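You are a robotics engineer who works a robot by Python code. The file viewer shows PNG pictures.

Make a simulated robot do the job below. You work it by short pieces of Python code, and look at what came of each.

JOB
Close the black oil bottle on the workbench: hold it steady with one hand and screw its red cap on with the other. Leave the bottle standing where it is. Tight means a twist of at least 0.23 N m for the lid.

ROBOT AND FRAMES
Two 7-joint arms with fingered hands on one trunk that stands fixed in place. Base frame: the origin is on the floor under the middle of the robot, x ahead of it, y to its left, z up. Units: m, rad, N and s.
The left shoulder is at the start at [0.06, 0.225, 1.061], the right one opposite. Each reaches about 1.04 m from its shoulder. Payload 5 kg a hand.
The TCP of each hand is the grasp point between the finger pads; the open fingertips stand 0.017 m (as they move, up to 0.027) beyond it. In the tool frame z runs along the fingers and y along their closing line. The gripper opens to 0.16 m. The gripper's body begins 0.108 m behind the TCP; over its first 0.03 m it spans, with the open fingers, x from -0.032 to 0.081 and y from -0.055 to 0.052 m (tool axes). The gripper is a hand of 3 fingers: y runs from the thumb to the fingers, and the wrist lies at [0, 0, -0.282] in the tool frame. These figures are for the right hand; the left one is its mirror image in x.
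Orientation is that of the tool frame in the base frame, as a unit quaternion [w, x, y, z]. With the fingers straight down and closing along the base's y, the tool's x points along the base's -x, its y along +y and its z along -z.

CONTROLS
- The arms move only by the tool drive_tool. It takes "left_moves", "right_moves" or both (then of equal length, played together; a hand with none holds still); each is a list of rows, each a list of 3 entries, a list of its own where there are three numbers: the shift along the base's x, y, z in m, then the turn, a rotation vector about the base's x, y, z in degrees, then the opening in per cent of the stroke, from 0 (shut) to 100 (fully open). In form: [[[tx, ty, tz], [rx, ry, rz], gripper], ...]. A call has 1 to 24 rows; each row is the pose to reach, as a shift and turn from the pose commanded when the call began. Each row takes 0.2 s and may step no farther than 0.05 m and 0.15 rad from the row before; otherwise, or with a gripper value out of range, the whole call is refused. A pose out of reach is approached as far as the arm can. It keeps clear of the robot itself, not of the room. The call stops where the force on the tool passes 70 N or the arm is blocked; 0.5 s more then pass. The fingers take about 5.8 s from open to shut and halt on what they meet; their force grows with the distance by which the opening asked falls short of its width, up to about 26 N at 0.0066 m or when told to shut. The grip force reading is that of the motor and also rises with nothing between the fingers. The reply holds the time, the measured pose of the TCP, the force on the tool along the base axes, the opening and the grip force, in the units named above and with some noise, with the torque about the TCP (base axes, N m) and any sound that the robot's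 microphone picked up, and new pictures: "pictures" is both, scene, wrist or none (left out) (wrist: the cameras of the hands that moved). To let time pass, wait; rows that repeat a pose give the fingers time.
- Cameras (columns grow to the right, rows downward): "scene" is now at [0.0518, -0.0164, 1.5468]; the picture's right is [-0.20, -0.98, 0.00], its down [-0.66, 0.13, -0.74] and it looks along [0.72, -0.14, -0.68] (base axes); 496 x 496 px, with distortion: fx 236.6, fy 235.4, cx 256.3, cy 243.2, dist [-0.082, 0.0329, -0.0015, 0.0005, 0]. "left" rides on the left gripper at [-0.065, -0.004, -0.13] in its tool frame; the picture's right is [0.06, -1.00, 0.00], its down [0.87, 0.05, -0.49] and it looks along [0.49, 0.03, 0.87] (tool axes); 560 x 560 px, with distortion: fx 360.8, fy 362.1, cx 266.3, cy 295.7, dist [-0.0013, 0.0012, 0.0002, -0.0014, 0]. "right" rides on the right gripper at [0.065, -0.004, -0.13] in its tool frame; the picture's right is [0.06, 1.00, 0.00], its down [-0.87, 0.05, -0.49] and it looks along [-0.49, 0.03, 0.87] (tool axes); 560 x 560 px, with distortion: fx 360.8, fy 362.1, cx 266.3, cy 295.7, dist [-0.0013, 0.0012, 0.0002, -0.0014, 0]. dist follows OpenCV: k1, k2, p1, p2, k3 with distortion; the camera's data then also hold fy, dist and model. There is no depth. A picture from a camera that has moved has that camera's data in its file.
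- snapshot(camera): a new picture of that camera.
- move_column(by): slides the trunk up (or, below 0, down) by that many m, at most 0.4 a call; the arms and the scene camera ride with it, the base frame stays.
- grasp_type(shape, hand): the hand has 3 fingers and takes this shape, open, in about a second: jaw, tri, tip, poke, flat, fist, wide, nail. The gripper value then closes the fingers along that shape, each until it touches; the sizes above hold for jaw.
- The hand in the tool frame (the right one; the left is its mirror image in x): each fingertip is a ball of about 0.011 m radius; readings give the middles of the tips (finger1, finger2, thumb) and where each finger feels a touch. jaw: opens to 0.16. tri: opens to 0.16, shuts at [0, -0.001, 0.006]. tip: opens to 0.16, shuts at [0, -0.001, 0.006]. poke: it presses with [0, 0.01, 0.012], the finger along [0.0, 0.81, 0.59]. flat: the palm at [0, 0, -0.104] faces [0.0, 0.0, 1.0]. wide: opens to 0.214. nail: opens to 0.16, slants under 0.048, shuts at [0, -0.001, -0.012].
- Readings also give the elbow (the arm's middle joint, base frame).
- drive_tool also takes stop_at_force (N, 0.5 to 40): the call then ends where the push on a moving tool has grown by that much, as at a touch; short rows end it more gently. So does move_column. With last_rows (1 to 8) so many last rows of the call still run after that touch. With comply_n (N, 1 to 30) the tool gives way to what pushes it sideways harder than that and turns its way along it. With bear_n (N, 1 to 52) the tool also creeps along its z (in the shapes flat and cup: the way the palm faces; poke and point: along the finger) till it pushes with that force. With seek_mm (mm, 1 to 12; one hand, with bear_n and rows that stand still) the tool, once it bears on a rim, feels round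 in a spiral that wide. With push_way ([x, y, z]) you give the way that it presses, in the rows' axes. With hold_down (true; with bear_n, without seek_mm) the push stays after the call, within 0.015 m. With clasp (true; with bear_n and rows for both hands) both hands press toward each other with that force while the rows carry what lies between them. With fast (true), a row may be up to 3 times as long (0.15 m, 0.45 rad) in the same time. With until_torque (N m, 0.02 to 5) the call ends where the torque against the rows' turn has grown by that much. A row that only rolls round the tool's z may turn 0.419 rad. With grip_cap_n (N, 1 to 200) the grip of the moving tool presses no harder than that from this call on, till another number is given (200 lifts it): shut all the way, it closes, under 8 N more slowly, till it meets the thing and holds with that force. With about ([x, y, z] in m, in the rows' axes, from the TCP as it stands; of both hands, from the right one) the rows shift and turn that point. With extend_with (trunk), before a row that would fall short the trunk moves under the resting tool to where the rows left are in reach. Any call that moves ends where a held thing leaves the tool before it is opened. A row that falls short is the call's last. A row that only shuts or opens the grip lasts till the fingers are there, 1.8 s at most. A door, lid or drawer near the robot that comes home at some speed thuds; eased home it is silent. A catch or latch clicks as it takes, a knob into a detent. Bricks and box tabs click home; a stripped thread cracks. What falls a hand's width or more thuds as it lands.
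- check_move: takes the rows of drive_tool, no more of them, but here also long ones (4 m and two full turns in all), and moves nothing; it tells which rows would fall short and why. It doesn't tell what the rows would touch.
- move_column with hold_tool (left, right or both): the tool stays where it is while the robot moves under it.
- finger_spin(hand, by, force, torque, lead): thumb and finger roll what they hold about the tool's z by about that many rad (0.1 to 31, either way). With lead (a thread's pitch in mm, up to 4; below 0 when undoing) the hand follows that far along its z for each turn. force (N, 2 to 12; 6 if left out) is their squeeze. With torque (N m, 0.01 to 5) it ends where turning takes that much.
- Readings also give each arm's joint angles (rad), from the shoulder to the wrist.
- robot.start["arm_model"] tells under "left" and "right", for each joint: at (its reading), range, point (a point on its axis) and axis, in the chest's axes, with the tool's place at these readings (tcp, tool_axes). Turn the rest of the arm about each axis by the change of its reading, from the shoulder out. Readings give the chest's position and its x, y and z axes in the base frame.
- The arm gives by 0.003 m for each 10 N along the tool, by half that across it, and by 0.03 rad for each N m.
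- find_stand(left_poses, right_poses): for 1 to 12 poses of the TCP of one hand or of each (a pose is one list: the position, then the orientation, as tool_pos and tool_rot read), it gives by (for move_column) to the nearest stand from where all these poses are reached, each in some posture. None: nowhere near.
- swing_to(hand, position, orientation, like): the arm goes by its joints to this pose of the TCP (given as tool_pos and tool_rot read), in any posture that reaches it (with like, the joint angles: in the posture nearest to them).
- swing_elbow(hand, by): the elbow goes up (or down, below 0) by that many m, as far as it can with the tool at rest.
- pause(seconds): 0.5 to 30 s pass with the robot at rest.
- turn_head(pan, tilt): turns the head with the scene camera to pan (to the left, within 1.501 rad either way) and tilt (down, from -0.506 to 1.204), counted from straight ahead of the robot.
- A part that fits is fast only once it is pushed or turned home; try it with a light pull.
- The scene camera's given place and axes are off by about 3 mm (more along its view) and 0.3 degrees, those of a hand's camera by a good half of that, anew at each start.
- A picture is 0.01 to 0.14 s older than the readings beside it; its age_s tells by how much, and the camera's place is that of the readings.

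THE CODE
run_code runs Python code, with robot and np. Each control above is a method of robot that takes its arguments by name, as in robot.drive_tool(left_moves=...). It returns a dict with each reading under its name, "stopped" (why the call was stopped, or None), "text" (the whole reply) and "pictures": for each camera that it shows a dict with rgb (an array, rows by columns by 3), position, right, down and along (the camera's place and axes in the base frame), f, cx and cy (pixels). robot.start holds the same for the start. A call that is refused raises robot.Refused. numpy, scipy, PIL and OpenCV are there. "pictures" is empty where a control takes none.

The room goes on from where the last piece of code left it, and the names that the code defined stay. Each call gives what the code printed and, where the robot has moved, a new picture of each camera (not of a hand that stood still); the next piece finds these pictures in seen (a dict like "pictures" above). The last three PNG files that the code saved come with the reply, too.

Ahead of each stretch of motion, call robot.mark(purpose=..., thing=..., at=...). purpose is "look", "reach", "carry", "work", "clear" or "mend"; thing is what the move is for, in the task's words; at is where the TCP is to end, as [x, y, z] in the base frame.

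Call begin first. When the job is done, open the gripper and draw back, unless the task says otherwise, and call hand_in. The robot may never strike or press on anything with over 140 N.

Request:
begin()

```text
The code runs in /workdir/runs/start0.
clock: 0.0
left_tool_pos: [0.5173, 0.1265, 1.3313]
left_tool_rot: [0.0, 0.001, 1.0, 0.0]
left_wrist_force: [0.6, 0.2, -0.6]
left_wrist_torque: [-0.04, 0.0, 0.0]
left_grip_width: 0.1601
left_finger_force: 0.0
left_shape: jaw
left_fingertips: [[-0.0155, 0.0912, 0.0056], [0.0147, 0.0904, 0.0061], [0.0008, -0.0915, 0.0055]]
left_joint angles: [-0.663, 0.456, -0.218, 0.822, -1.407, 2.719, 0.773]
left_elbow: [0.2305, 0.2293, 1.4226]
right_tool_pos: [0.4977, -0.4053, 1.3151]
right_tool_rot: [0.0, 0.0, 1.0, 0.0]
right_wrist_force: [-0.1, -0.9, -0.9]
right_wrist_torque: [0.03, -0.01, -0.01]
right_grip_width: 0.1598
right_finger_force: 0.0
right_shape: jaw
right_fingertips: [[0.0148, 0.0902, 0.0074], [-0.0148, 0.0902, 0.0075], [0.0002, -0.0922, 0.0052]]
right_joint angles: [-0.042, 0.241, -0.016, 0.897, -1.47, 2.63, -2.791]
right_elbow: [0.1909, -0.3517, 1.4233]
trunk travel left (down, up): [-0.449, 0.141]
chest position: [0.0009, -0.0, 1.0613]
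chest axes: [[1.0, 0.0, -0.0001], [0.0, 1.0, 0.0001], [0.0001, -0.0001, 1.0]]
head pan, tilt: [-0.197, 0.742]
at 0 s; pictures: scene, right, left
```

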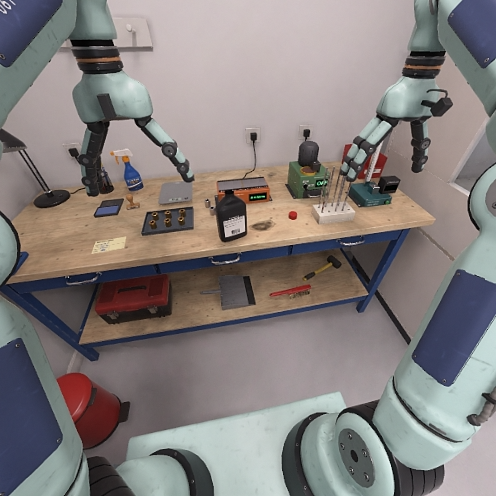

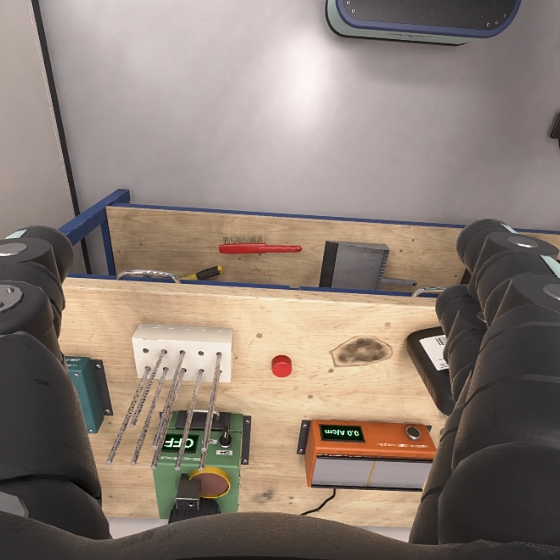

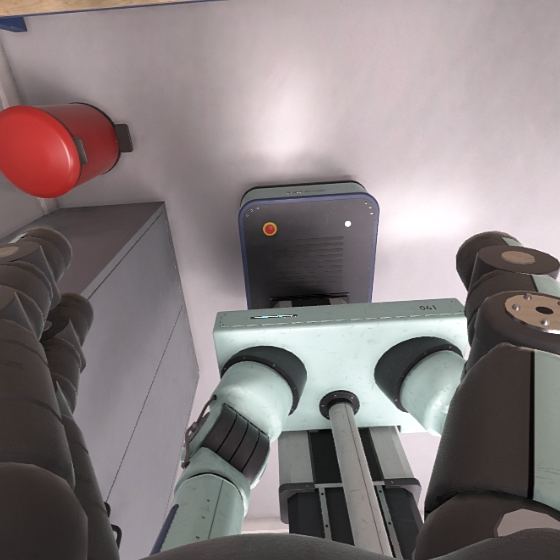

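```python
from PIL import Image
import cv2, pprint
S=robot.start
print(S.keys())
for k,p in S['pictures'].items():
    print(k,{a:b for a,b in p.items() if a!='rgb'})
pprint.pprint(S['arm_model'])
def crop(p,box,name,s=6):
    im=Image.fromarray(np.asarray(p['rgb']).astype(np.uint8)).crop(box)
    im=im.resize((im.width*s,im.height*s),Image.BICUBIC); im.save(name)
crop(S['pictures']['scene'],(180,150,340,270),'a.png',6)
crop(S['pictures']['right'],(240,290,480,470),'b.png',4)
```

```text
dict_keys(['stopped', 'text', 'clock', 'left_tool_pos', 'left_tool_rot', 'left_wrist_force', 'left_wrist_torque', 'left_grip_width', 'left_finger_force', 'left_shape', 'left_fingertips', 'left_joint angles', 'left_elbow', 'right_tool_pos', 'right_tool_rot', 'right_wrist_force', 'right_wrist_torque', 'right_grip_width', 'right_finger_force', 'right_shape', 'right_fingertips', 'right_joint angles', 'right_elbow', 'trunk travel left (down, up)', 'chest position', 'chest axes', 'head pan, tilt', 'pictures', 'arm_model'])
scene {'position': array([ 0.0518, -0.0164,  1.5468]), 'right': array([-0.1953, -0.9807,  0.    ]), 'down': array([-0.6622,  0.1319, -0.7376]), 'along': array([ 0.7234, -0.144 , -0.6753]), 'f': 236.6, 'cx': 256.3, 'cy': 243.2, 'fy': 235.4, 'dist': array([-0.082 ,  0.0329, -0.0015,  0.0005,  0.    ]), 'model': 'radial', 'age_s': 0.127}
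right {'position': array([ 0.4316, -0.4091,  1.4466]), 'right': array([-0.0627,  0.9981, -0.0012]), 'down': array([0.8687, 0.0552, 0.4922]), 'along': array([ 0.4913,  0.0298, -0.8705]), 'f': 360.8, 'cx': 266.3, 'cy': 295.7, 'fy': 362.1, 'dist': array([-0.0013,  0.0012,  0.0002, -0.0014,  0.    ]), 'model': 'radial', 'age_s': 0.11}
left {'position': array([0.5819, 0.1224, 1.4624]), 'right': array([-6.240e-02, -9.981e-01, -2.000e-04]), 'down': array([-0.8695,  0.0543,  0.4908]), 'along': array([-0.4899,  0.0309, -0.8712]), 'f': 360.8, 'cx': 266.3, 'cy': 295.7, 'fy': 362.1, 'dist': array([-0.0013,  0.0012,  0.0002, -0.0014,  0.    ]), 'model': 'radial', 'age_s': 0.128}
{'left': {'at': [-0.66235,
                 0.45588,
                 -0.21852,
                 0.82188,
                 -1.40708,
                 2.71922,
                 0.77388],
          'axis': [[-0.0001, 0.343, 0.9394],
                   [0.615, 0.7407, -0.2704],
                   [-0.3471, -0.0536, -0.9363],
                   [0.4469, 0.8683, -0.2154],
                   [-0.8403, 0.3248, -0.4342],
                   [-0.6196, 0.6053, 0.4998],
                   [-0.0004, 0.0003, 1.0]],
          'point': [[0.0599, 0.1663, -0.1604],
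                    [0.0599, 0.2249, 0.0001],
                    [0.1018, 0.2313, 0.1129],
                    [0.2314, 0.2272, 0.3653],
                    [0.3145, 0.2051, 0.4485],
                    [0.5164, 0.127, 0.5528],
                    [0.5164, 0.127, 0.4828]],
          'range': [[-2.25147, 2.25147],
                    [-1.46608, 2.05949],
                    [-2.56563, 2.56563],
                    [0.03491, 2.56563],
                    [-2.86234, 2.86234],
                    [-2.86234, 2.86234],
                    [-3.00197, 3.00197]],
          'slides': [False, False, False, False, False, False, False],
          'tcp': [0.5165, 0.127, 0.2711],
          'tool_axes': [[-1.0, 0.0, -0.0003],
                        [0.0, 1.0, -0.0003],
                        [0.0004, -0.0003, -1.0]]},
 'right': {'at': [-0.04241,
                  0.24051,
                  -0.01484,
                  0.89675,
                  -1.46904,
                  2.62986,
                  -2.78991],
           'axis': [[0.0001, 0.3428, -0.9394],
                    [-0.0424, 0.9385, 0.3425],
                    [0.238, -0.3235, 0.9158],
                    [-0.0279, 0.9402, 0.3394],
                    [0.9071, -0.1188, 0.4039],
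                    [0.8131, 0.2982, -0.5],
                    [0.0002, 0.0, -1.0]],
           'point': [[0.0599, -0.1662, -0.1603],
                     [0.0599, -0.2248, 0.0001],
                     [0.0886, -0.2637, 0.1105],
                     [0.1933, -0.3506, 0.3596],
                     [0.2795, -0.3764, 0.4383],
                     [0.4974, -0.405, 0.5354],
                     [0.4975, -0.405, 0.4654]],
           'range': [[-2.25147, 2.25147],
                     [-1.46608, 2.05949],
                     [-2.56563, 2.56563],
                     [0.03491, 2.56563],
                     [-2.86234, 2.86234],
                     [-2.86234, 2.86234],
                     [-3.00197, 3.00197]],
           'slides': [False, False, False, False, False, False, False],
           'tcp': [0.4975, -0.405, 0.2536],
           'tool_axes': [[-1.0, 0.0001, -0.0002],
                         [0.0001, 1.0, 0.0],
                         [0.0002, 0.0, -1.0]]}}
at 0 s; pictures: a.png, b.png
```

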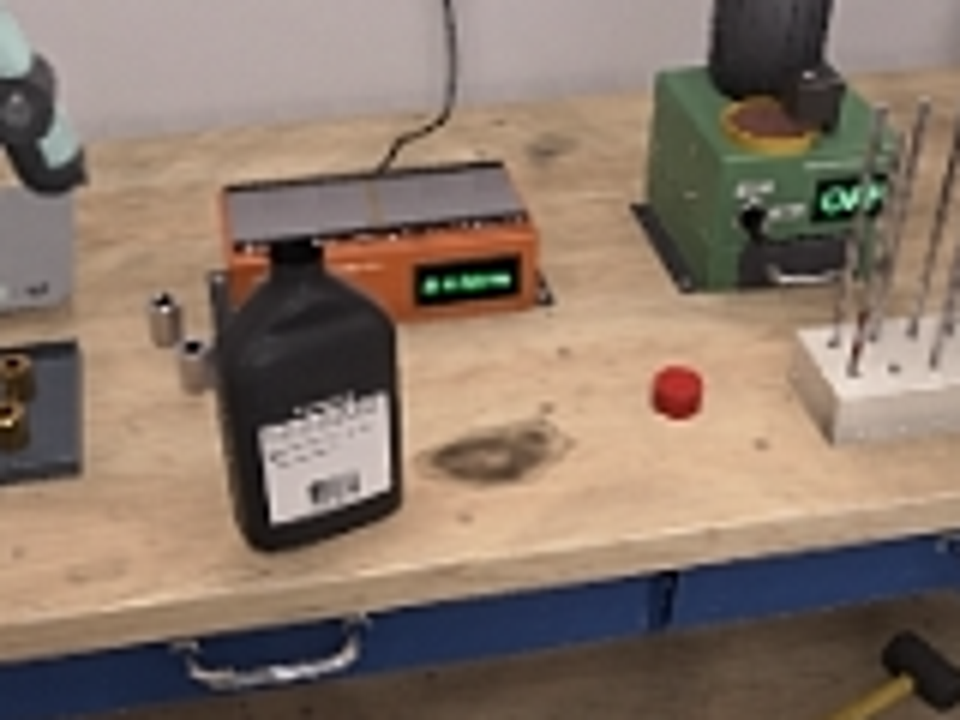

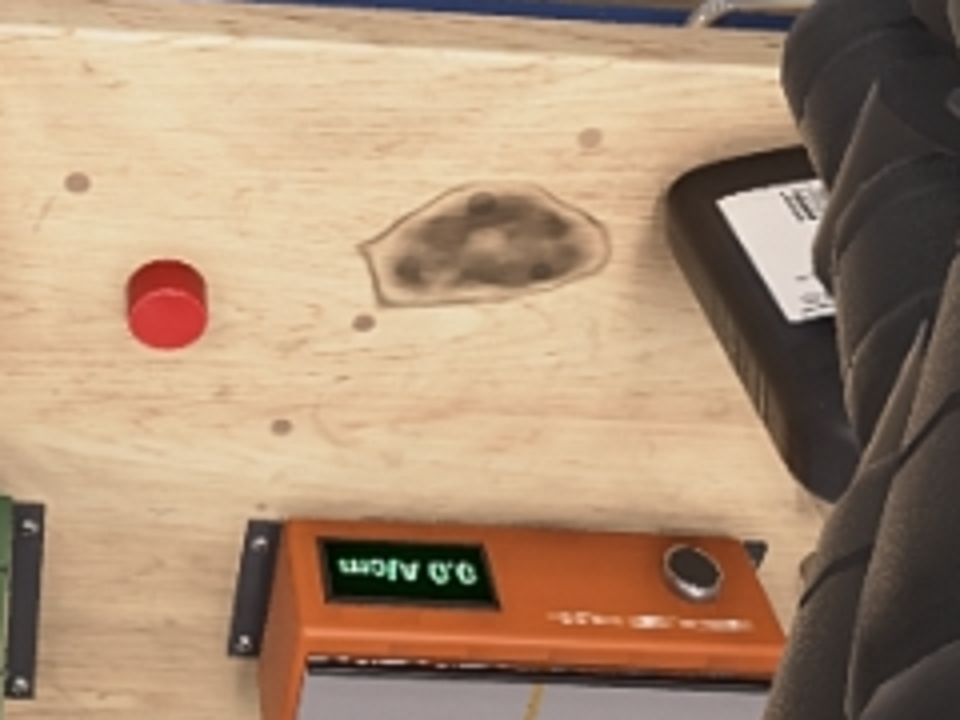

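```python
from scipy.spatial.transform import Rotation as Rot
def K(p): return np.array([[p['f'],0,p['cx']],[0,p.get('fy',p['f']),p['cy']],[0,0,1.]])
def Rm(p): return np.array([p['right'],p['down'],p['along']]).T
def ray(p,uv):
    x=cv2.undistortPointsIter(np.array([[uv]],float),K(p),np.array(p['dist'],float),None,None,(3,50,1e-9))[0,0]
    d=Rm(p)@np.array([x[0],x[1],1]); return np.array(p['position']),d/np.linalg.norm(d)
def proj(p,P):
    P=np.atleast_2d(P).astype(float); c=(P-np.array(p['position']))@Rm(p)
    return cv2.projectPoints(c,np.zeros(3),np.zeros(3),K(p),np.array(p['dist'],float))[0][:,0]
def tri(*obs):
    A=np.zeros((3,3));b=np.zeros(3);rs=[]
    for p,uv in obs:
        o,d=ray(p,uv);M=np.eye(3)-np.outer(d,d);A+=M;b+=M@o;rs.append((o,M))
    X=np.linalg.solve(A,b); return X.round(4),[round(float(np.linalg.norm(M@(X-o))),4) for o,M in rs]
def onz(p,uv,z):
    o,d=ray(p,uv);return o+d*(z-o[2])/d[2]
def avg(cam,n=8):
    ps=[robot.snapshot(camera=cam)['pictures'][cam] for i in range(n)]
    p=dict(ps[-1]);p['rgb']=np.mean([np.asarray(q['rgb'],float) for q in ps],0)
    for k in ('position','right','down','along'): p[k]=np.mean([q[k] for q in ps],0)
    return p
def zoom(p,box,name,s=8,gamma=1,pts=None,grid=10):
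    from PIL import ImageDraw
    a=255*(np.asarray(p['rgb'],float)/255)**gamma
    im=Image.fromarray(a.clip(0,255).astype(np.uint8)).crop(box)
    im=im.resize((im.width*s,im.height*s),Image.BICUBIC)
    d=ImageDraw.Draw(im)
    if grid:
      for x in range(-(-box[0]//grid)*grid,box[2],grid):
        X=(x-box[0]+.5)*s; d.line([(X,0),(X,8)],fill=(0,0,255)); d.text((X+2,8),str(x),fill=(0,0,255))
      for y in range(-(-box[1]//grid)*grid,box[3],grid):
        Y=(y-box[1]+.5)*s; d.line([(0,Y),(8,Y)],fill=(0,0,255)); d.text((10,Y-4),str(y),fill=(0,0,255))
    if pts is not None:
        for u,v in pts:
            X=(u-box[0]+.5)*s;Y=(v-box[1]+.5)*s; d.ellipse([X-1.2,Y-1.2,X+1.2,Y+1.2],fill=(0,255,0))
    im.save(name)
sc0=avg('scene');r0=avg('right')
zoom(sc0,(200,175,310,255),'a.png',10,0.7)
zoom(r0,(250,300,470,440),'b.png',5,0.8)
print('cap top',tri((sc0,(292.6,213.3)),(r0,(281.6,369.0))))
print('spot',tri((sc0,(306.6,223.5)),(r0,(258.8,335.1))))
print('spot',tri((sc0,(257.0,235.8)),(r0,(387.1,324))))
print('spot',tri((sc0,(273.5,208.2)),(r0,(309.8,396.2))))
print('spot',tri((sc0,(270.7,217.5)),(r0,(330.3,370.2))))
```

```text
cap top (array([ 0.8856, -0.3516,  0.9219]), [0.0014, 0.0014])
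spot (array([ 0.8228, -0.3984,  0.9041]), [0.0012, 0.0012])
spot (array([ 0.7857, -0.1664,  0.9014]), [0.0015, 0.0015])
spot (array([ 0.9725, -0.2851,  0.9007]), [0.0014, 0.0014])
spot (array([ 0.9003, -0.2534,  0.9014]), [0.0015, 0.0015])
at 0 s; pictures: a.png, b.png
```

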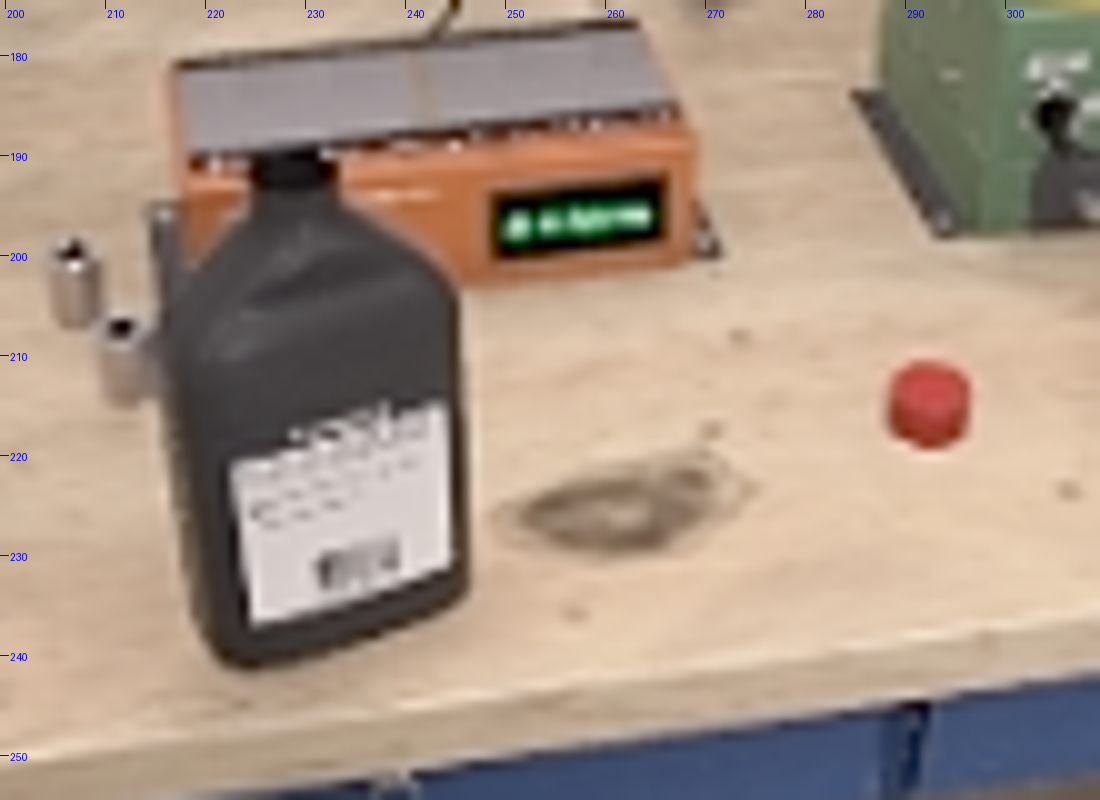

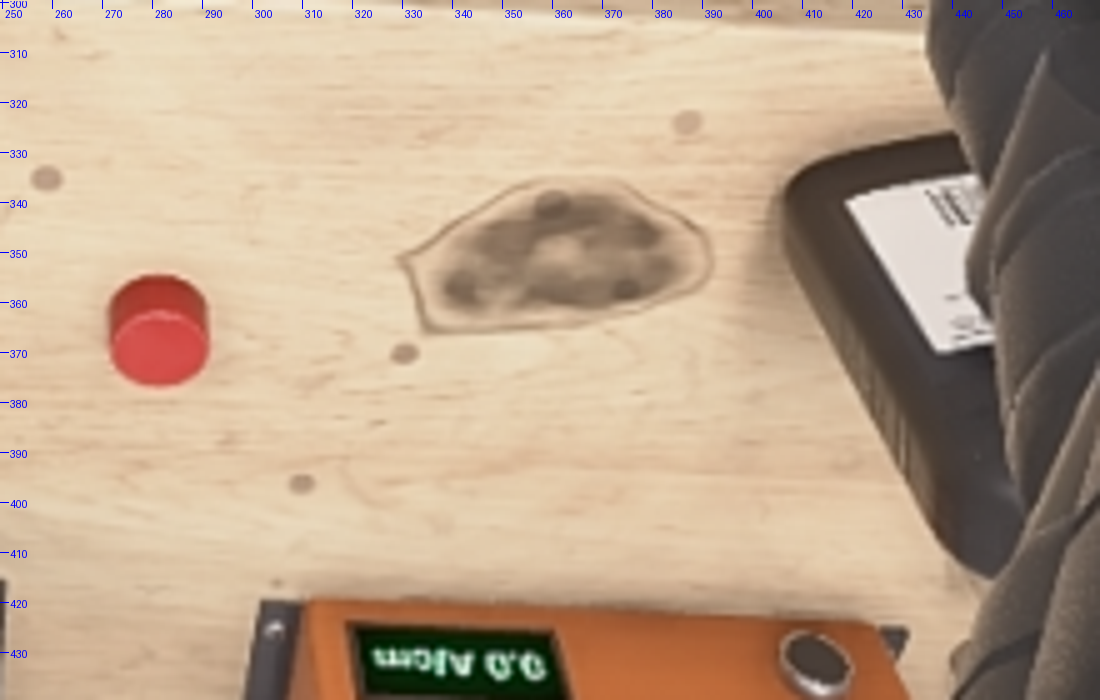

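```python
zb=0.901
for n,uv in dict(fl=(222.5,241.2),fl2=(226,240.8),fr=(245.5,234.6),mid=(235,238.3),l=(218.5,236),edge1=(200,249.5),edge2=(305,236.5)).items(): print(n,onz(sc0,uv,zb).round(4))
print('label br',tri((sc0,(244.3,231.2)),(r0,(418.6,339.5))))
print('label tr',tri((sc0,(243.8,214.7)),(r0,(437,370))))
for n,uv in dict(c=(406.5,338),c2=(412,331.5),c3=(440,325.5),c4=(406,346)).items(): print(n,onz(r0,uv,zb).round(4))
for z in (1.06,1.08,1.10,1.12,1.14): print(z,onz(sc0,(228.7,191),z).round(4))
print('label bl', onz(sc0,(224.6,236.7),0.925), 'tl',onz(sc0,(222.6,220.6),1.01))
print('sockets',onz(sc0,(212,214),zb),onz(sc0,(207,206),zb))
print('tray',[onz(sc0,uv,zb).round(3) for uv in [(194,229),(141,236),(193,208)]])
print('block',[onz(sc0,uv,zb).round(3) for uv in [(319,223),(354,220),(311,213)]])
print('rods',tri((sc0,(326.5,167)),(r0,(201,466))))
zoom(sc0,(60,130,440,300),'a.png',3,0.8,grid=20)
zoom(r0,(80,280,480,540),'b.png',3,0.8,grid=20)
zoom(sc0,(208,180,256,246),'c.png',14,0.5,grid=5)
```

```text
fl [ 0.7825 -0.021   0.901 ]
fl2 [ 0.7821 -0.0353  0.901 ]
fr [ 0.8053 -0.12    0.901 ]
mid [ 0.7904 -0.0735  0.901 ]
l [ 0.8185 -0.0075  0.901 ]
edge1 [0.7506 0.071  0.901 ]
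edge2 [ 0.7446 -0.3621  0.901 ]
label br (array([ 0.7974, -0.1148,  0.9264]), [0.0004, 0.0004])
label tr (array([ 0.7966, -0.1159,  1.0093]), [0.0012, 0.0012])
c [ 0.8129 -0.1242  0.901 ]
c2 [ 0.7978 -0.1178  0.901 ]
c3 [ 0.7815 -0.0702  0.901 ]
c4 [ 0.8312 -0.1204  0.901 ]
1.06 [ 0.9031 -0.072   1.06  ]
1.08 [ 0.8681 -0.0698  1.08  ]
1.1 [ 0.8331 -0.0675  1.1   ]
1.12 [ 0.7982 -0.0652  1.12  ]
1.14 [ 0.7632 -0.0629  1.14  ]
label bl [ 0.78086957 -0.03162077  0.925     ] tl [ 0.77567137 -0.03120675  1.01      ]
sockets [0.98427879 0.01010738 0.901     ] [1.05768843 0.03047635 0.901     ]
tray [array([0.887, 0.094, 0.901]), array([0.884, 0.319, 0.901]), array([1.054, 0.099, 0.901])]
block [array([ 0.821, -0.456,  0.901]), array([ 0.811, -0.625,  0.901]), array([ 0.901, -0.449,  0.901])]
rods (array([ 0.8744, -0.4682,  1.1394]), [0.003, 0.003])
at 0 s; pictures: a.png, b.png, c.png
```

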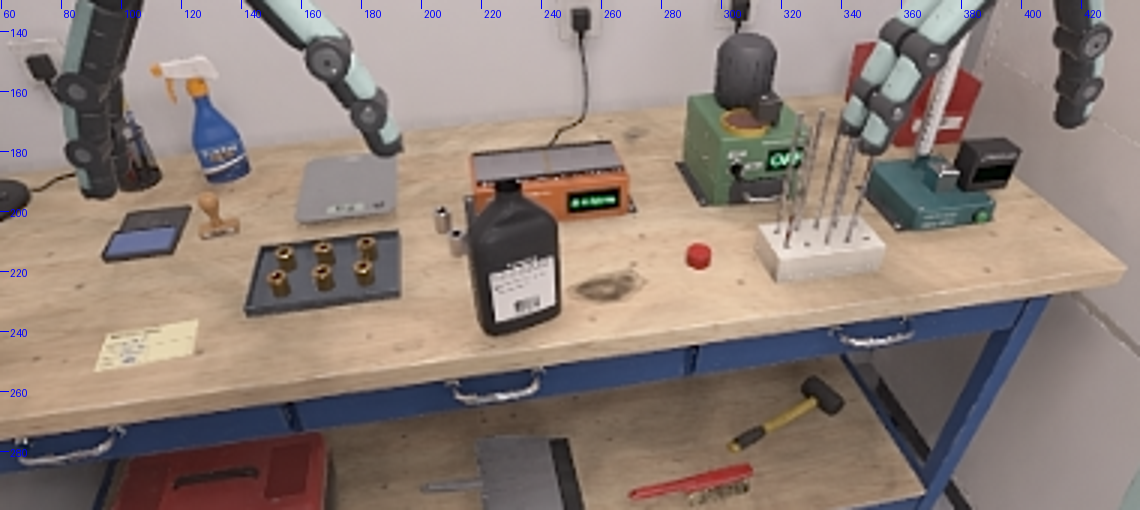

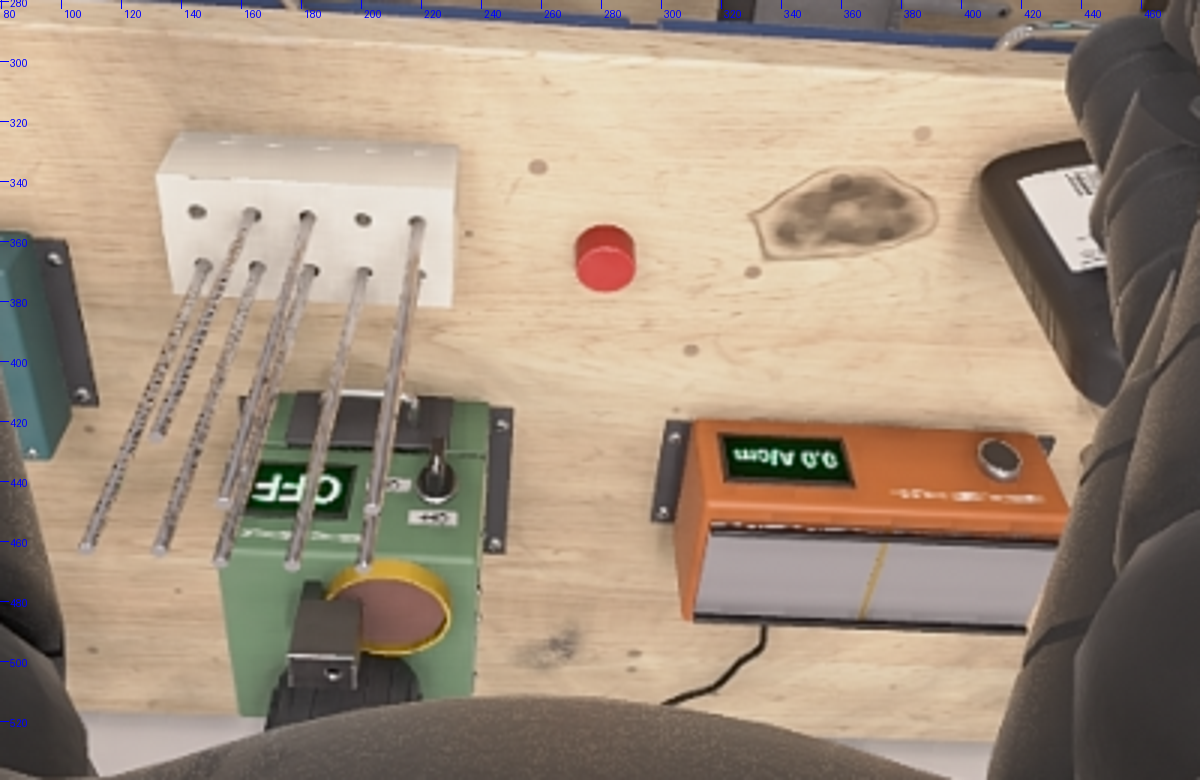

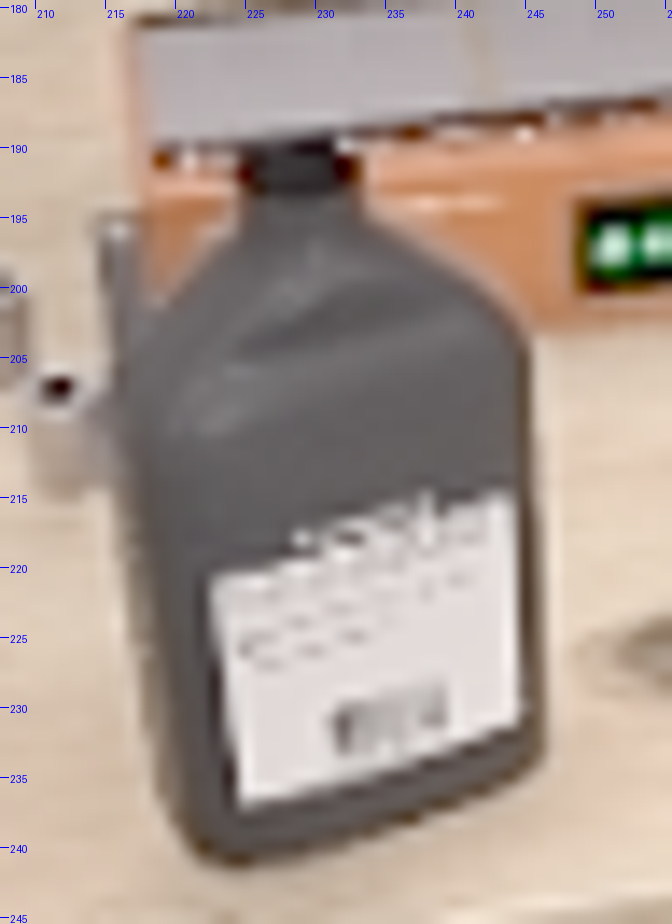

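```python
def q2R(q): return Rot.from_quat([q[1],q[2],q[3],q[0]])
def R2q(R): q=R.as_quat(); return [float(q[3]),float(q[0]),float(q[1]),float(q[2])]
R0=q2R([0,0,1,0])
def Rr(yaw,tilt): # fingers down, leaning forward by tilt, heading yaw
    return Rot.from_euler('z',yaw,degrees=True)*Rot.from_euler('y',-tilt,degrees=True)*R0
print(Rr(0,20).as_matrix().round(2))
cap=np.array([0.8856,-0.3516,0.921]); neck=np.array([0.816,-0.066,1.11])
for t in (0,12,15,17,19,21,24,28):
    r=robot.find_stand(right_poses=[list(map(float,cap))+R2q(Rr(-9,t))]); print('cap',t,r['text'])
for t in (0,6,9,12,15):
    r=robot.find_stand(right_poses=[list(map(float,neck))+R2q(Rr(12,t))]); print('neck',t,r['text'])
for t in (18,22,30):
  for ph in (40,50,60,70):
    r=robot.find_stand(right_poses=[list(map(float,neck))+R2q(Rr(12+s*ph,t)) for s in (1,-1)]); print('neck',t,ph,r['text'])
```

```text
[[-0.94  0.    0.34]
 [ 0.    1.    0.  ]
 [-0.34  0.   -0.94]]
cap 0 by: None
cap 12 by: None
cap 15 by: None
cap 17 by: None
cap 19 by: None
cap 21 by: None
cap 24 by: 0.1
cap 28 by: 0.1
neck 0 by: None
neck 6 by: None
neck 9 by: None
neck 12 by: None
neck 15 by: None
neck 18 40 by: None
neck 18 50 by: None
neck 18 60 by: None
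neck 18 70 by: None
neck 22 40 by: None
neck 22 50 by: None
neck 22 60 by: None
neck 22 70 by: None
neck 30 40 by: 0.1
neck 30 50 by: 0.1
neck 30 60 by: None
neck 30 70 by: None
at 0 s; pictures: scene
```

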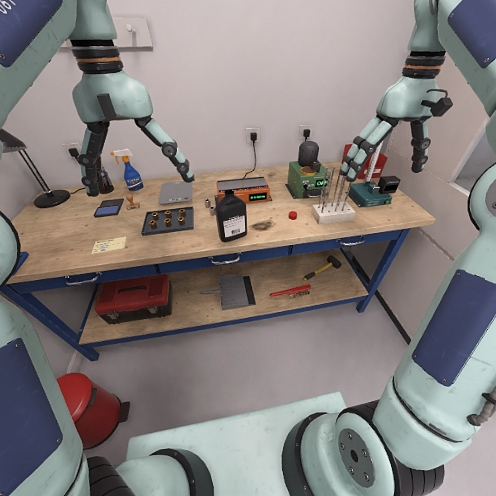

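```python
pR=np.array(S['right_tool_pos']);RR=q2R(S['right_tool_rot'])
def row(p0,R0_,p,R,g): return [list(map(float,np.array(p)-p0)),list(map(float,(R*R0_.inv()).as_rotvec(degrees=True))),float(g)]
dz=np.array([0,0,0.135])
for t in (15,17,19,21,23):
    r=robot.check_move(right_moves=[row(pR,RR,cap-dz,Rr(-9,t),40)]); print('cap',t,r['text'])
for t in (0,9,12,15,18):
    r=robot.check_move(right_moves=[row(pR,RR,neck-dz,Rr(12,t),40)]); print('neck',t,r['text'])
for t in (20,24,30):
  for ph in (-65,-55,-45,45,55,65):
    r=robot.check_move(right_moves=[row(pR,RR,neck-dz,Rr(12+ph,t),40)]); print('neck',t,ph,r['text'])
```

```text
cap 15 every row is in reach
right fingertips at the last pose, as now bent (base frame): [[0.887, -0.26, 0.775], [0.916, -0.265, 0.783], [0.872, -0.442, 0.781]]
cap 17 every row is in reach
right fingertips at the last pose, as now bent (base frame): [[0.887, -0.261, 0.774], [0.916, -0.265, 0.783], [0.873, -0.442, 0.781]]
cap 19 every row is in reach
right fingertips at the last pose, as now bent (base frame): [[0.888, -0.261, 0.774], [0.916, -0.265, 0.784], [0.873, -0.442, 0.781]]
cap 21 every row is in reach
right fingertips at the last pose, as now bent (base frame): [[0.888, -0.261, 0.774], [0.916, -0.265, 0.784], [0.873, -0.442, 0.781]]
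cap 23 every row is in reach
right fingertips at the last pose, as now bent (base frame): [[0.889, -0.261, 0.773], [0.916, -0.265, 0.785], [0.873, -0.443, 0.781]]
neck 0 right hand would fall short: row 1 (row 1: the arm is stretched; short by 0.08 m and 0.035 rad; no clear posture reaches the last pose from here; it does with the tool turned by [0.436, -0.279, 0.0] rad about the base axes; with extend_with the robot looks for a place from which the rows are in reach)
right fingertips at the last pose, as now bent (base frame): [[0.783, 0.019, 0.968], [0.812, 0.025, 0.968], [0.835, -0.156, 0.97]]
neck 9 every row is in reach
right fingertips at the last pose, as now bent (base frame): [[0.784, 0.019, 0.965], [0.813, 0.026, 0.97], [0.836, -0.156, 0.97]]
neck 12 every row is in reach
right fingertips at the last pose, as now bent (base frame): [[0.784, 0.02, 0.965], [0.813, 0.026, 0.971], [0.836, -0.156, 0.97]]
neck 15 every row is in reach
right fingertips at the last pose, as now bent (base frame): [[0.785, 0.02, 0.964], [0.813, 0.026, 0.972], [0.836, -0.155, 0.97]]
neck 18 every row is in reach
right fingertips at the last pose, as now bent (base frame): [[0.785, 0.02, 0.963], [0.813, 0.026, 0.973], [0.837, -0.155, 0.97]]
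neck 20 -65 every row is in reach
right fingertips at the last pose, as now bent (base frame): [[0.881, -0.002, 0.963], [0.898, -0.025, 0.973], [0.743, -0.122, 0.97]]
neck 20 -55 every row is in reach
right fingertips at the last pose, as now bent (base frame): [[0.869, 0.008, 0.963], [0.889, -0.011, 0.973], [0.754, -0.134, 0.97]]
neck 20 -45 every row is in reach
right fingertips at the last pose, as now bent (base frame): [[0.855, 0.016, 0.963], [0.879, 0.001, 0.973], [0.767, -0.144, 0.97]]
neck 20 45 every row is in reach
right fingertips at the last pose, as now bent (base frame): [[0.734, -0.027, 0.963], [0.749, -0.003, 0.973], [0.894, -0.114, 0.97]]
neck 20 55 every row is in reach
right fingertips at the last pose, as now bent (base frame): [[0.728, -0.041, 0.963], [0.74, -0.015, 0.973], [0.901, -0.1, 0.97]]
neck 20 65 right hand would fall short: row 1 (row 1: joint 7 at its end (1 is at the shoulder); short by 0.03 m and 0.07 rad; another posture of the arm reaches the last pose; with extend_with the robot looks for a place from which the rows are in reach)
right fingertips at the last pose, as now bent (base frame): [[0.726, -0.057, 0.963], [0.732, -0.029, 0.973], [0.906, -0.085, 0.97]]
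neck 24 -65 every row is in reach
right fingertips at the last pose, as now bent (base frame): [[0.881, -0.003, 0.962], [0.898, -0.025, 0.974], [0.744, -0.123, 0.97]]
neck 24 -55 every row is in reach
right fingertips at the last pose, as now bent (base frame): [[0.869, 0.007, 0.962], [0.889, -0.011, 0.974], [0.755, -0.134, 0.97]]
neck 24 -45 every row is in reach
right fingertips at the last pose, as now bent (base frame): [[0.856, 0.016, 0.962], [0.879, 0.001, 0.974], [0.768, -0.144, 0.97]]
neck 24 45 every row is in reach
right fingertips at the last pose, as now bent (base frame): [[0.735, -0.026, 0.962], [0.749, -0.003, 0.974], [0.894, -0.114, 0.97]]
neck 24 55 every row is in reach
right fingertips at the last pose, as now bent (base frame): [[0.729, -0.041, 0.962], [0.74, -0.015, 0.974], [0.901, -0.1, 0.97]]
neck 24 65 right hand would fall short: row 1 (row 1: joint 7 at its end (1 is at the shoulder); short by 0.02 m and 0.052 rad; another posture of the arm reaches the last pose; with extend_with the robot looks for a place from which the rows are in reach)
right fingertips at the last pose, as now bent (base frame): [[0.726, -0.056, 0.962], [0.732, -0.029, 0.974], [0.906, -0.084, 0.97]]
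neck 30 -65 every row is in reach
right fingertips at the last pose, as now bent (base frame): [[0.882, -0.004, 0.961], [0.898, -0.025, 0.976], [0.744, -0.123, 0.97]]
neck 30 -55 every row is in reach
right fingertips at the last pose, as now bent (base frame): [[0.87, 0.007, 0.961], [0.889, -0.011, 0.976], [0.755, -0.135, 0.97]]
neck 30 -45 every row is in reach
right fingertips at the last pose, as now bent (base frame): [[0.857, 0.015, 0.961], [0.879, 0.001, 0.976], [0.768, -0.144, 0.97]]
neck 30 45 every row is in reach
right fingertips at the last pose, as now bent (base frame): [[0.735, -0.025, 0.961], [0.749, -0.003, 0.976], [0.894, -0.114, 0.97]]
neck 30 55 every row is in reach
right fingertips at the last pose, as now bent (base frame): [[0.729, -0.039, 0.961], [0.74, -0.015, 0.976], [0.902, -0.099, 0.97]]
neck 30 65 every row is in reach
right fingertips at the last pose, as now bent (base frame): [[0.726, -0.055, 0.961], [0.732, -0.029, 0.976], [0.906, -0.084, 0.97]]
at 0 s; pictures: scene
```

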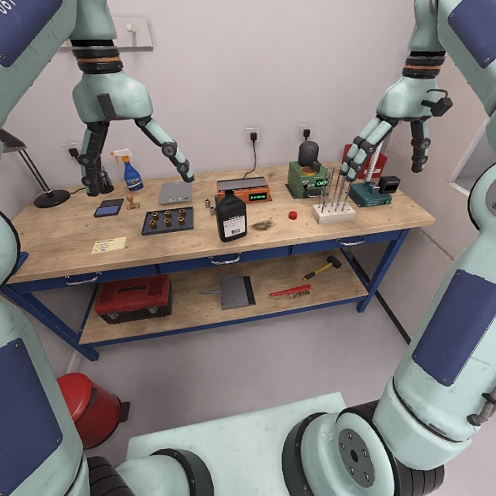

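```python
from scipy.optimize import least_squares
AM=S['arm_model']
def fk(h,q,chest):
    m=AM[h];R=np.eye(3);t=np.zeros(3);pts=[]
    for i in range(7):
        a=np.array(m['axis'][i]);a/=np.linalg.norm(a);p=np.array(m['point'][i]);pts.append(R@p+t+chest)
        Ri=Rot.from_rotvec(a*(q[i]-m['at'][i])).as_matrix()
        t=t+R@(p-Ri@p);R=R@Ri
    return R@np.array(m['tcp'])+t+chest,Rot.from_matrix(R@np.array(m['tool_axes']).T),pts
def ik(h,p,R,q0,chest):
    rg=np.array(AM[h]['range']);q0=np.clip(q0,rg[:,0]+1e-3,rg[:,1]-1e-3)
    def f(q):
        a,b,_=fk(h,q,chest);return np.r_[a-p,0.3*(b*R.inv()).as_rotvec(),0.002*(q-q0)]
    s=least_squares(f,q0,bounds=(rg[:,0],rg[:,1]));return s.x,np.linalg.norm(s.fun[:6])
def wd(h,p,R,chest): return np.linalg.norm(p+R.apply([0,0,-0.282])-chest-np.array(AM[h]['point'][1]))
ch=np.array([0.0009,0,1.0613+0.135])
q=np.array(S['right_joint angles'])
for t in (18,20,22):
    a,e=ik('right',cap,Rr(-9,t),q,ch);print('cap',t,a.round(2),round(e,4),round(wd('right',cap,Rr(-9,t),ch),4))
for t in (20,25):
  for ph in (60,50,40,20,0,-20,-40,-50,-60):
    P=neck+[0,0,0.003]
    a,e=ik('right',P,Rr(12+ph,t),a,ch);print('neck',t,ph,a.round(2),round(e,4),round(wd('right',P,Rr(12+ph,t),ch),4),fk('right',a,ch)[2][3].round(2))
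def Rl(yaw,pitch=0):
    B=Rot.from_matrix(np.array([[0,0,-1],[1,0,0],[0,-1,0]]).T)
    return Rot.from_euler('z',yaw,degrees=True)*Rot.from_euler('x',pitch,degrees=True)*B
print(Rl(13,10).as_matrix().round(2))
pL=np.array(S['left_tool_pos']);RL=q2R(S['left_tool_rot'])
print((Rl(13)*RL.inv()).as_rotvec(degrees=True))
a=np.array(S['left_joint angles'])
pre=np.array([0.816,-0.066,1.03])-0.13*Rl(13).apply([0,0,1])+[0,0,0.04]
for s in np.linspace(0,1,9):
    P=(pL+dz)*(1-s)+pre*s;R=Rot.from_rotvec((Rl(13)*RL.inv()).as_rotvec()*s)*RL
    a,e=ik('left',P,R,a,ch);print(round(s,2),a.round(2),round(e,4),round(wd('left',P,R,ch),3),fk('left',a,ch)[2][3].round(2),fk('left',a,ch)[2][5].round(2))
P=np.array([0.816,-0.066,1.03]);a,e=ik('left',P,Rl(13),a,ch);print(a.round(2),e,wd('left',P,Rl(13),ch))
print(robot.check_move(left_moves=[row(pL,RL,pre-dz,Rl(13),70),row(pL,RL,P-dz,Rl(13),70)])['text'])
```

```text
cap 18 [ 0.24  1.29  0.38  0.56 -1.14  1.21 -1.68] 0.0001 0.7474
cap 20 [ 0.27  1.24  0.39  0.68 -1.16  1.12 -1.58] 0.0001 0.7381
cap 22 [ 0.29  1.2   0.4   0.77 -1.18  1.03 -1.49] 0.0001 0.729
neck 20 60 [ 0.04  1.22  0.95  0.55 -1.48  1.79 -3.  ] 0.0022 0.7508 [ 0.45 -0.25  1.31]
neck 20 50 [ 0.09  1.18  0.97  0.7  -1.49  1.69 -2.71] 0.0 0.7365 [ 0.44 -0.27  1.32]
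neck 20 40 [ 0.12  1.14  0.98  0.82 -1.51  1.6  -2.43] 0.0 0.7239 [ 0.44 -0.29  1.33]
neck 20 20 [ 0.13  1.1   0.96  0.96 -1.58  1.51 -1.93] 0.0 0.7057 [ 0.43 -0.3   1.34]
neck 20 0 [ 0.09  1.08  0.91  1.01 -1.67  1.52 -1.51] 0.0 0.6993 [ 0.43 -0.28  1.35]
neck 20 -20 [ 0.01  1.09  0.83  0.96 -1.75  1.6  -1.17] 0.0 0.7056 [ 0.43 -0.26  1.36]
neck 20 -40 [-0.1   1.14  0.75  0.82 -1.81  1.73 -0.93] 0.0 0.7236 [ 0.43 -0.21  1.35]
neck 20 -50 [-0.17  1.18  0.69  0.7  -1.84  1.82 -0.85] 0.0 0.7361 [ 0.43 -0.19  1.34]
neck 20 -60 [-0.24  1.25  0.63  0.51 -1.86  1.92 -0.83] 0.0 0.7504 [ 0.44 -0.15  1.33]
neck 25 60 [ 0.14  1.22  1.1   0.66 -1.52  1.72 -2.94] 0.0001 0.7401 [ 0.45 -0.28  1.3 ]
neck 25 50 [ 0.2   1.19  1.13  0.83 -1.54  1.6  -2.62] 0.0 0.7221 [ 0.44 -0.31  1.31]
neck 25 40 [ 0.24  1.16  1.14  0.96 -1.58  1.51 -2.33] 0.0 0.7062 [ 0.43 -0.33  1.32]
neck 25 20 [ 0.25  1.11  1.11  1.11 -1.7   1.44 -1.81] 0.0 0.6831 [ 0.43 -0.33  1.33]
neck 25 0 [ 0.19  1.09  1.05  1.16 -1.83  1.47 -1.38] 0.0 0.6749 [ 0.43 -0.32  1.34]
neck 25 -20 [ 0.09  1.09  0.97  1.11 -1.93  1.57 -1.04] 0.0 0.6829 [ 0.43 -0.28  1.35]
neck 25 -40 [-0.04  1.14  0.87  0.96 -2.    1.73 -0.81] 0.0 0.7059 [ 0.43 -0.23  1.35]
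neck 25 -50 [-0.11  1.18  0.81  0.84 -2.02  1.82 -0.74] 0.0 0.7217 [ 0.44 -0.2   1.34]
neck 25 -60 [-0.2   1.23  0.75  0.66 -2.05  1.92 -0.71] 0.0 0.7396 [ 0.44 -0.17  1.33]
[[-0.04  0.97  0.22]
 [ 0.17  0.22 -0.96]
 [-0.98  0.   -0.17]]
[-59.67676599 -74.87017562 -59.52690644]
0.0 [-0.66  0.45 -0.21  0.83 -1.4   2.71  0.78] 0.0 0.723 [0.23 0.23 1.56] [0.52 0.13 1.75]
0.12 [-0.57  0.3  -0.12  1.18 -0.86  1.97  1.2 ] 0.0001 0.671 [0.2  0.28 1.57] [0.51 0.16 1.69]
0.25 [-0.46  0.22 -0.11  1.45 -0.54  1.46  1.23] 0.0 0.619 [0.17 0.31 1.57] [0.51 0.19 1.62]
0.38 [-0.32  0.2  -0.08  1.64 -0.2   1.04  1.02] 0.0 0.572 [0.17 0.33 1.57] [0.51 0.23 1.55]
0.5 [-0.08  0.25  0.04  1.77  0.24  0.77  0.56] 0.0 0.54 [0.2  0.34 1.56] [0.53 0.26 1.46]
0.62 [ 0.23  0.41  0.28  1.8   0.65  0.69 -0.03] 0.0 0.533 [0.25 0.38 1.52] [0.56 0.29 1.37]
0.75 [ 0.45  0.65  0.48  1.71  0.78  0.75 -0.49] 0.0 0.555 [0.31 0.42 1.44] [0.6  0.31 1.27]
0.88 [ 0.53  0.94  0.56  1.49  0.68  0.93 -0.76] 0.0 0.608 [0.37 0.44 1.34] [0.66 0.33 1.17]
1.0 [ 0.49  1.25  0.58  1.11  0.46  1.26 -0.95] 0.0 0.683 [0.42 0.41 1.23] [0.72 0.34 1.07]
[ 0.3   1.44  0.59  0.92  0.52  1.13 -0.91] 8.733401094898782e-06 0.7116784523358897
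every row is in reach
left fingertips at the last pose, as now bent (base frame): [[0.905, -0.051, 0.911], [0.905, -0.051, 0.881], [0.727, -0.091, 0.896]]
at 0 s; pictures: scene
```

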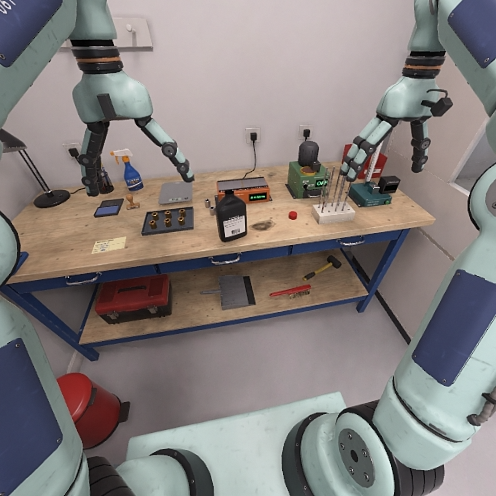

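```python
robot.mark(purpose='reach',thing='black oil bottle',at=[0.816,-0.066,1.03])
r=robot.move_column(by=0.135,hold_tool='both');print(r['text'])
sc1=avg('scene')
zoom(sc1,(200,195,310,275),'a.png',10,0.6)
```

```text
clock: 2.6
left_tool_pos: [0.5176, 0.1261, 1.331]
left_tool_rot: [0.0, 0.001, 1.0, 0.0]
left_wrist_force: [0.2, -0.6, 0.3]
left_wrist_torque: [-0.03, 0.0, -0.02]
left_grip_width: 0.1601
left_finger_force: 0.1
left_shape: jaw
left_fingertips: [[-0.0155, 0.0912, 0.0056], [0.0147, 0.0904, 0.0061], [0.0008, -0.0915, 0.0055]]
left_joint angles: [-0.543, 0.309, -0.089, 1.4, -0.916, 1.941, 1.414]
left_elbow: [0.2004, 0.2804, 1.5701]
right_tool_pos: [0.4983, -0.405, 1.3137]
right_tool_rot: [0.0, 0.0, 1.0, 0.0]
right_wrist_force: [0.5, -0.3, -0.2]
right_wrist_torque: [-0.01, 0.04, 0.01]
right_grip_width: 0.1599
right_finger_force: 0.0
right_shape: jaw
right_fingertips: [[0.0148, 0.0905, 0.0064], [-0.0151, 0.0892, 0.0059], [0.0002, -0.0922, 0.0052]]
right_joint angles: [0.108, 0.119, 0.042, 1.433, -0.967, 1.904, -2.251]
right_elbow: [0.1478, -0.3688, 1.5617]
trunk travel left (down, up): [-0.584, 0.006]
chest position: [0.0005, -0.0004, 1.1929]
chest axes: [[1.0, 0.0, -0.0001], [0.0, 1.0, 0.0001], [0.0001, -0.0001, 1.0]]
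head pan, tilt: [-0.197, 0.742]
at 3 s; pictures: scene, a.png
```

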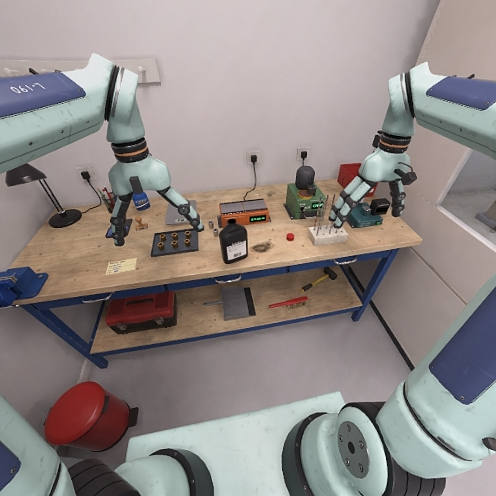

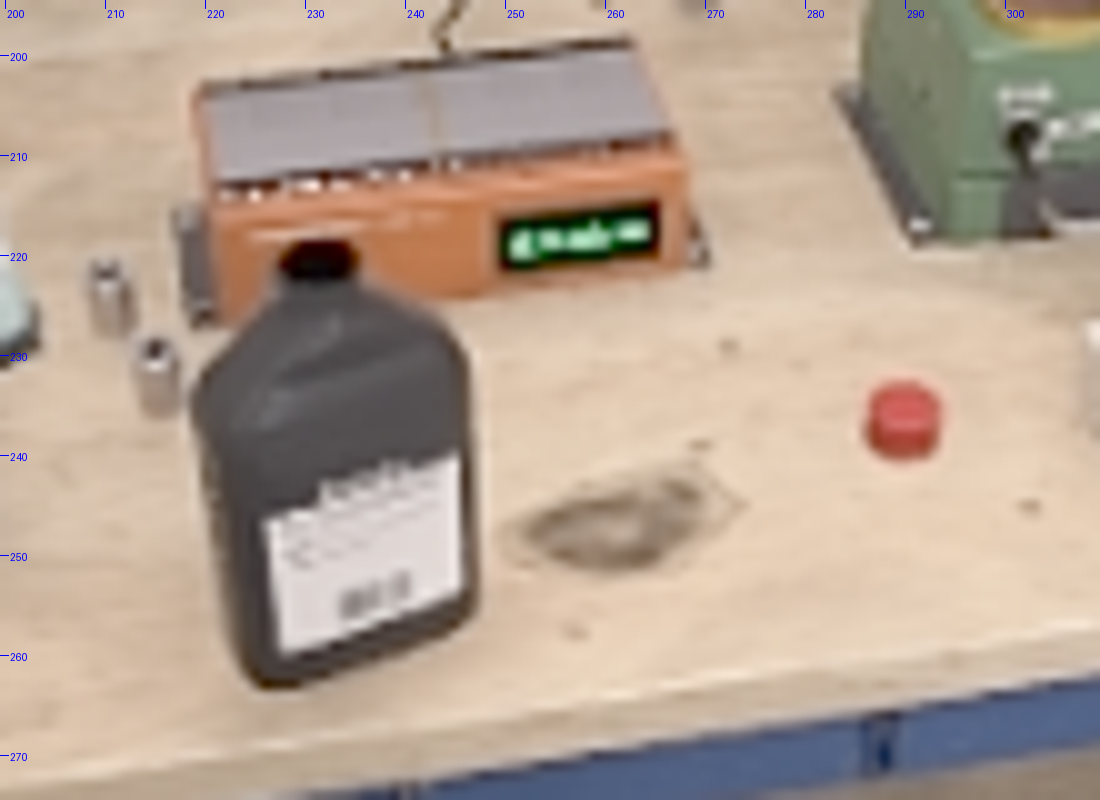

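```python
print('mouth',tri((sc0,(228.7,191.1)),(sc1,(231.4,220.5))))
print('label',onz(sc1,(227.6,259.7),0.926),onz(sc1,(245.8,253.6),0.926),onz(sc1,(225.8,246.5),1.009),onz(sc1,(245.3,240),1.009))
cmd={'left':[np.array(r['left_tool_pos']),q2R(r['left_tool_rot']),100.],'right':[np.array(r['right_tool_pos']),q2R(r['right_tool_rot']),100.]}
def rows_of(h,poses): return [row(cmd[h][0],cmd[h][1],p,R,g) for p,R,g in poses]
def steps(h,poses):
    a=[cmd[h]]+list(poses)
    return max(np.linalg.norm(np.array(x[0])-y[0]) for x,y in zip(a[1:],a)),max((x[1]*y[1].inv()).magnitude() for x,y in zip(a[1:],a))
def path(h,p,R,g,n,via=None,ease=0.5):
    p0,R0_,g0=cmd[h];rv=(R*R0_.inv()).as_rotvec();out=[]
    C=[p0]+([np.array(v,float) for v in via] if via else [])+[np.array(p,float)]
    for i in range(1,n+1):
        u=i/n;s=(1-ease)*u+ease*(3*u*u-2*u**3)
        c=list(C)
        while len(c)>1: c=[(1-s)*a+s*b for a,b in zip(c,c[1:])]
        out.append((c[0],Rot.from_rotvec(rv*s)*R0_,g0+(g-g0)*u))
    return out
def show(r,hs=('left','right')):
    print('stopped:',r['stopped'])
    for l in r['text'].split('\n'):
        if any(l.startswith(o+'_') for o in ('left','right') if o not in hs) or l.startswith(('chest axes','head pan')): continue
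        print(l)
def go(h,poses,**kw):
    global last
    r=robot.drive_tool(**{h+'_moves':rows_of(h,poses)},**kw);last=r
    if r['stopped'] or 'bear_n' in kw or 'comply_n' in kw: cmd[h]=[np.array(r[h+'_tool_pos']),q2R(r[h+'_tool_rot']),poses[-1][2]]
    else: cmd[h]=[np.array(poses[-1][0]),poses[-1][1],poses[-1][2]]
    return r
B=np.array([0.816,-0.066,1.03]);zl=Rl(13).apply([0,0,1])
pre=B-0.12*zl+[0,0,0.025]
ps=path('left',pre,Rl(13),68,20,via=[pre-0.10*zl+[-0.02,0,0.06]]);print(steps('left',ps))
c=robot.check_move(left_moves=rows_of('left',ps));print(c['text'])
if c['text'].startswith('every'):
    robot.mark(purpose='reach',thing='black oil bottle',at=list(map(float,pre)))
    r=go('left',ps);show(r,('left',));l1=avg('left')
```

```text
mouth (array([ 0.8042, -0.0658,  1.1161]), [0.0003, 0.0003])
label [ 0.77706186 -0.03247838  0.926     ] [ 0.79906607 -0.11701095  0.926     ] [ 0.77389025 -0.03155791  1.009     ] [ 0.79822309 -0.11725535  1.009     ]
(np.float64(0.028410238854419373), 0.12273432403482265)
every row is in reach
left fingertips at the last pose, as now bent (base frame): [[0.878, 0.066, 1.071], [0.878, 0.066, 1.041], [0.699, 0.026, 1.056]]
stopped: None
clock: 7.1
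left_tool_pos: [0.7881, 0.0509, 1.0569]
left_tool_rot: [0.552, 0.441, 0.554, -0.441]
left_wrist_force: [0.3, -0.5, 0.1]
left_wrist_torque: [0.0, 0.0, 0.0]
left_grip_width: 0.109
left_finger_force: 0.1
left_shape: jaw
left_fingertips: [[-0.0149, 0.0649, 0.0068], [0.0149, 0.0638, 0.0071], [0.0002, -0.0657, 0.0055]]
left_joint angles: [0.618, 1.403, 0.937, 1.087, 0.075, 1.11, -0.705]
left_elbow: [0.4048, 0.4346, 1.169]
left joints allow a turn about the tool's z of: [2.793, -4.363]
trunk travel left (down, up): [-0.584, 0.006]
chest position: [0.0002, -0.0003, 1.1969]
at 7 s; pictures: scene, left
```

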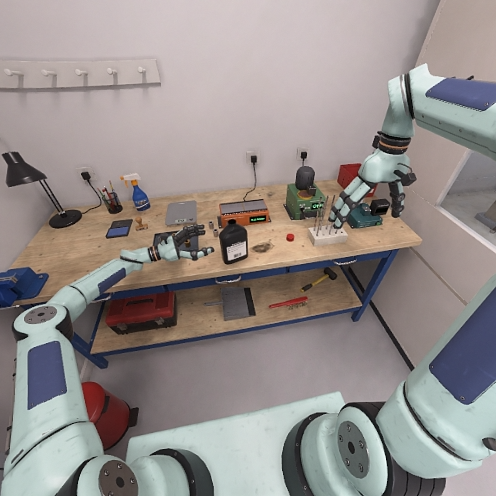

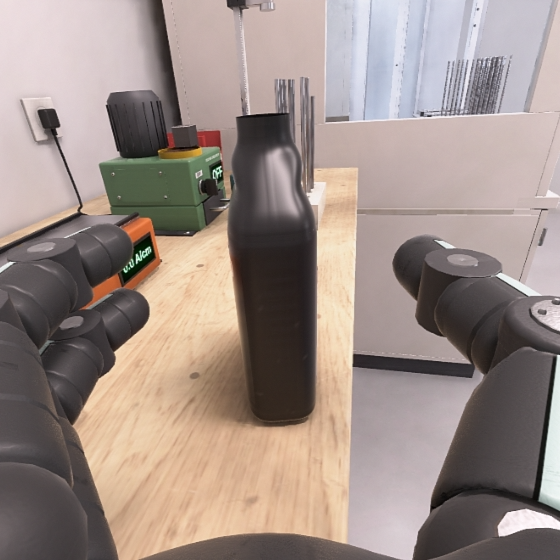

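```python
zoom(l1,(215,95,315,185),'a.png',10,0.6)
zoom(l1,(200,180,350,440),'b.png',4,0.5,grid=20)
print(l1['position'])
print('mouth',tri((sc0,(228.7,191.1)),(sc1,(231.4,220.5)),(l1,(262.3,114.5))))
```

```text
[0.7557 0.1781 1.1223]
mouth (array([ 0.8148, -0.0665,  1.1094]), [0.0006, 0.001, 0.0005])
at 7 s; pictures: a.png, b.png
```

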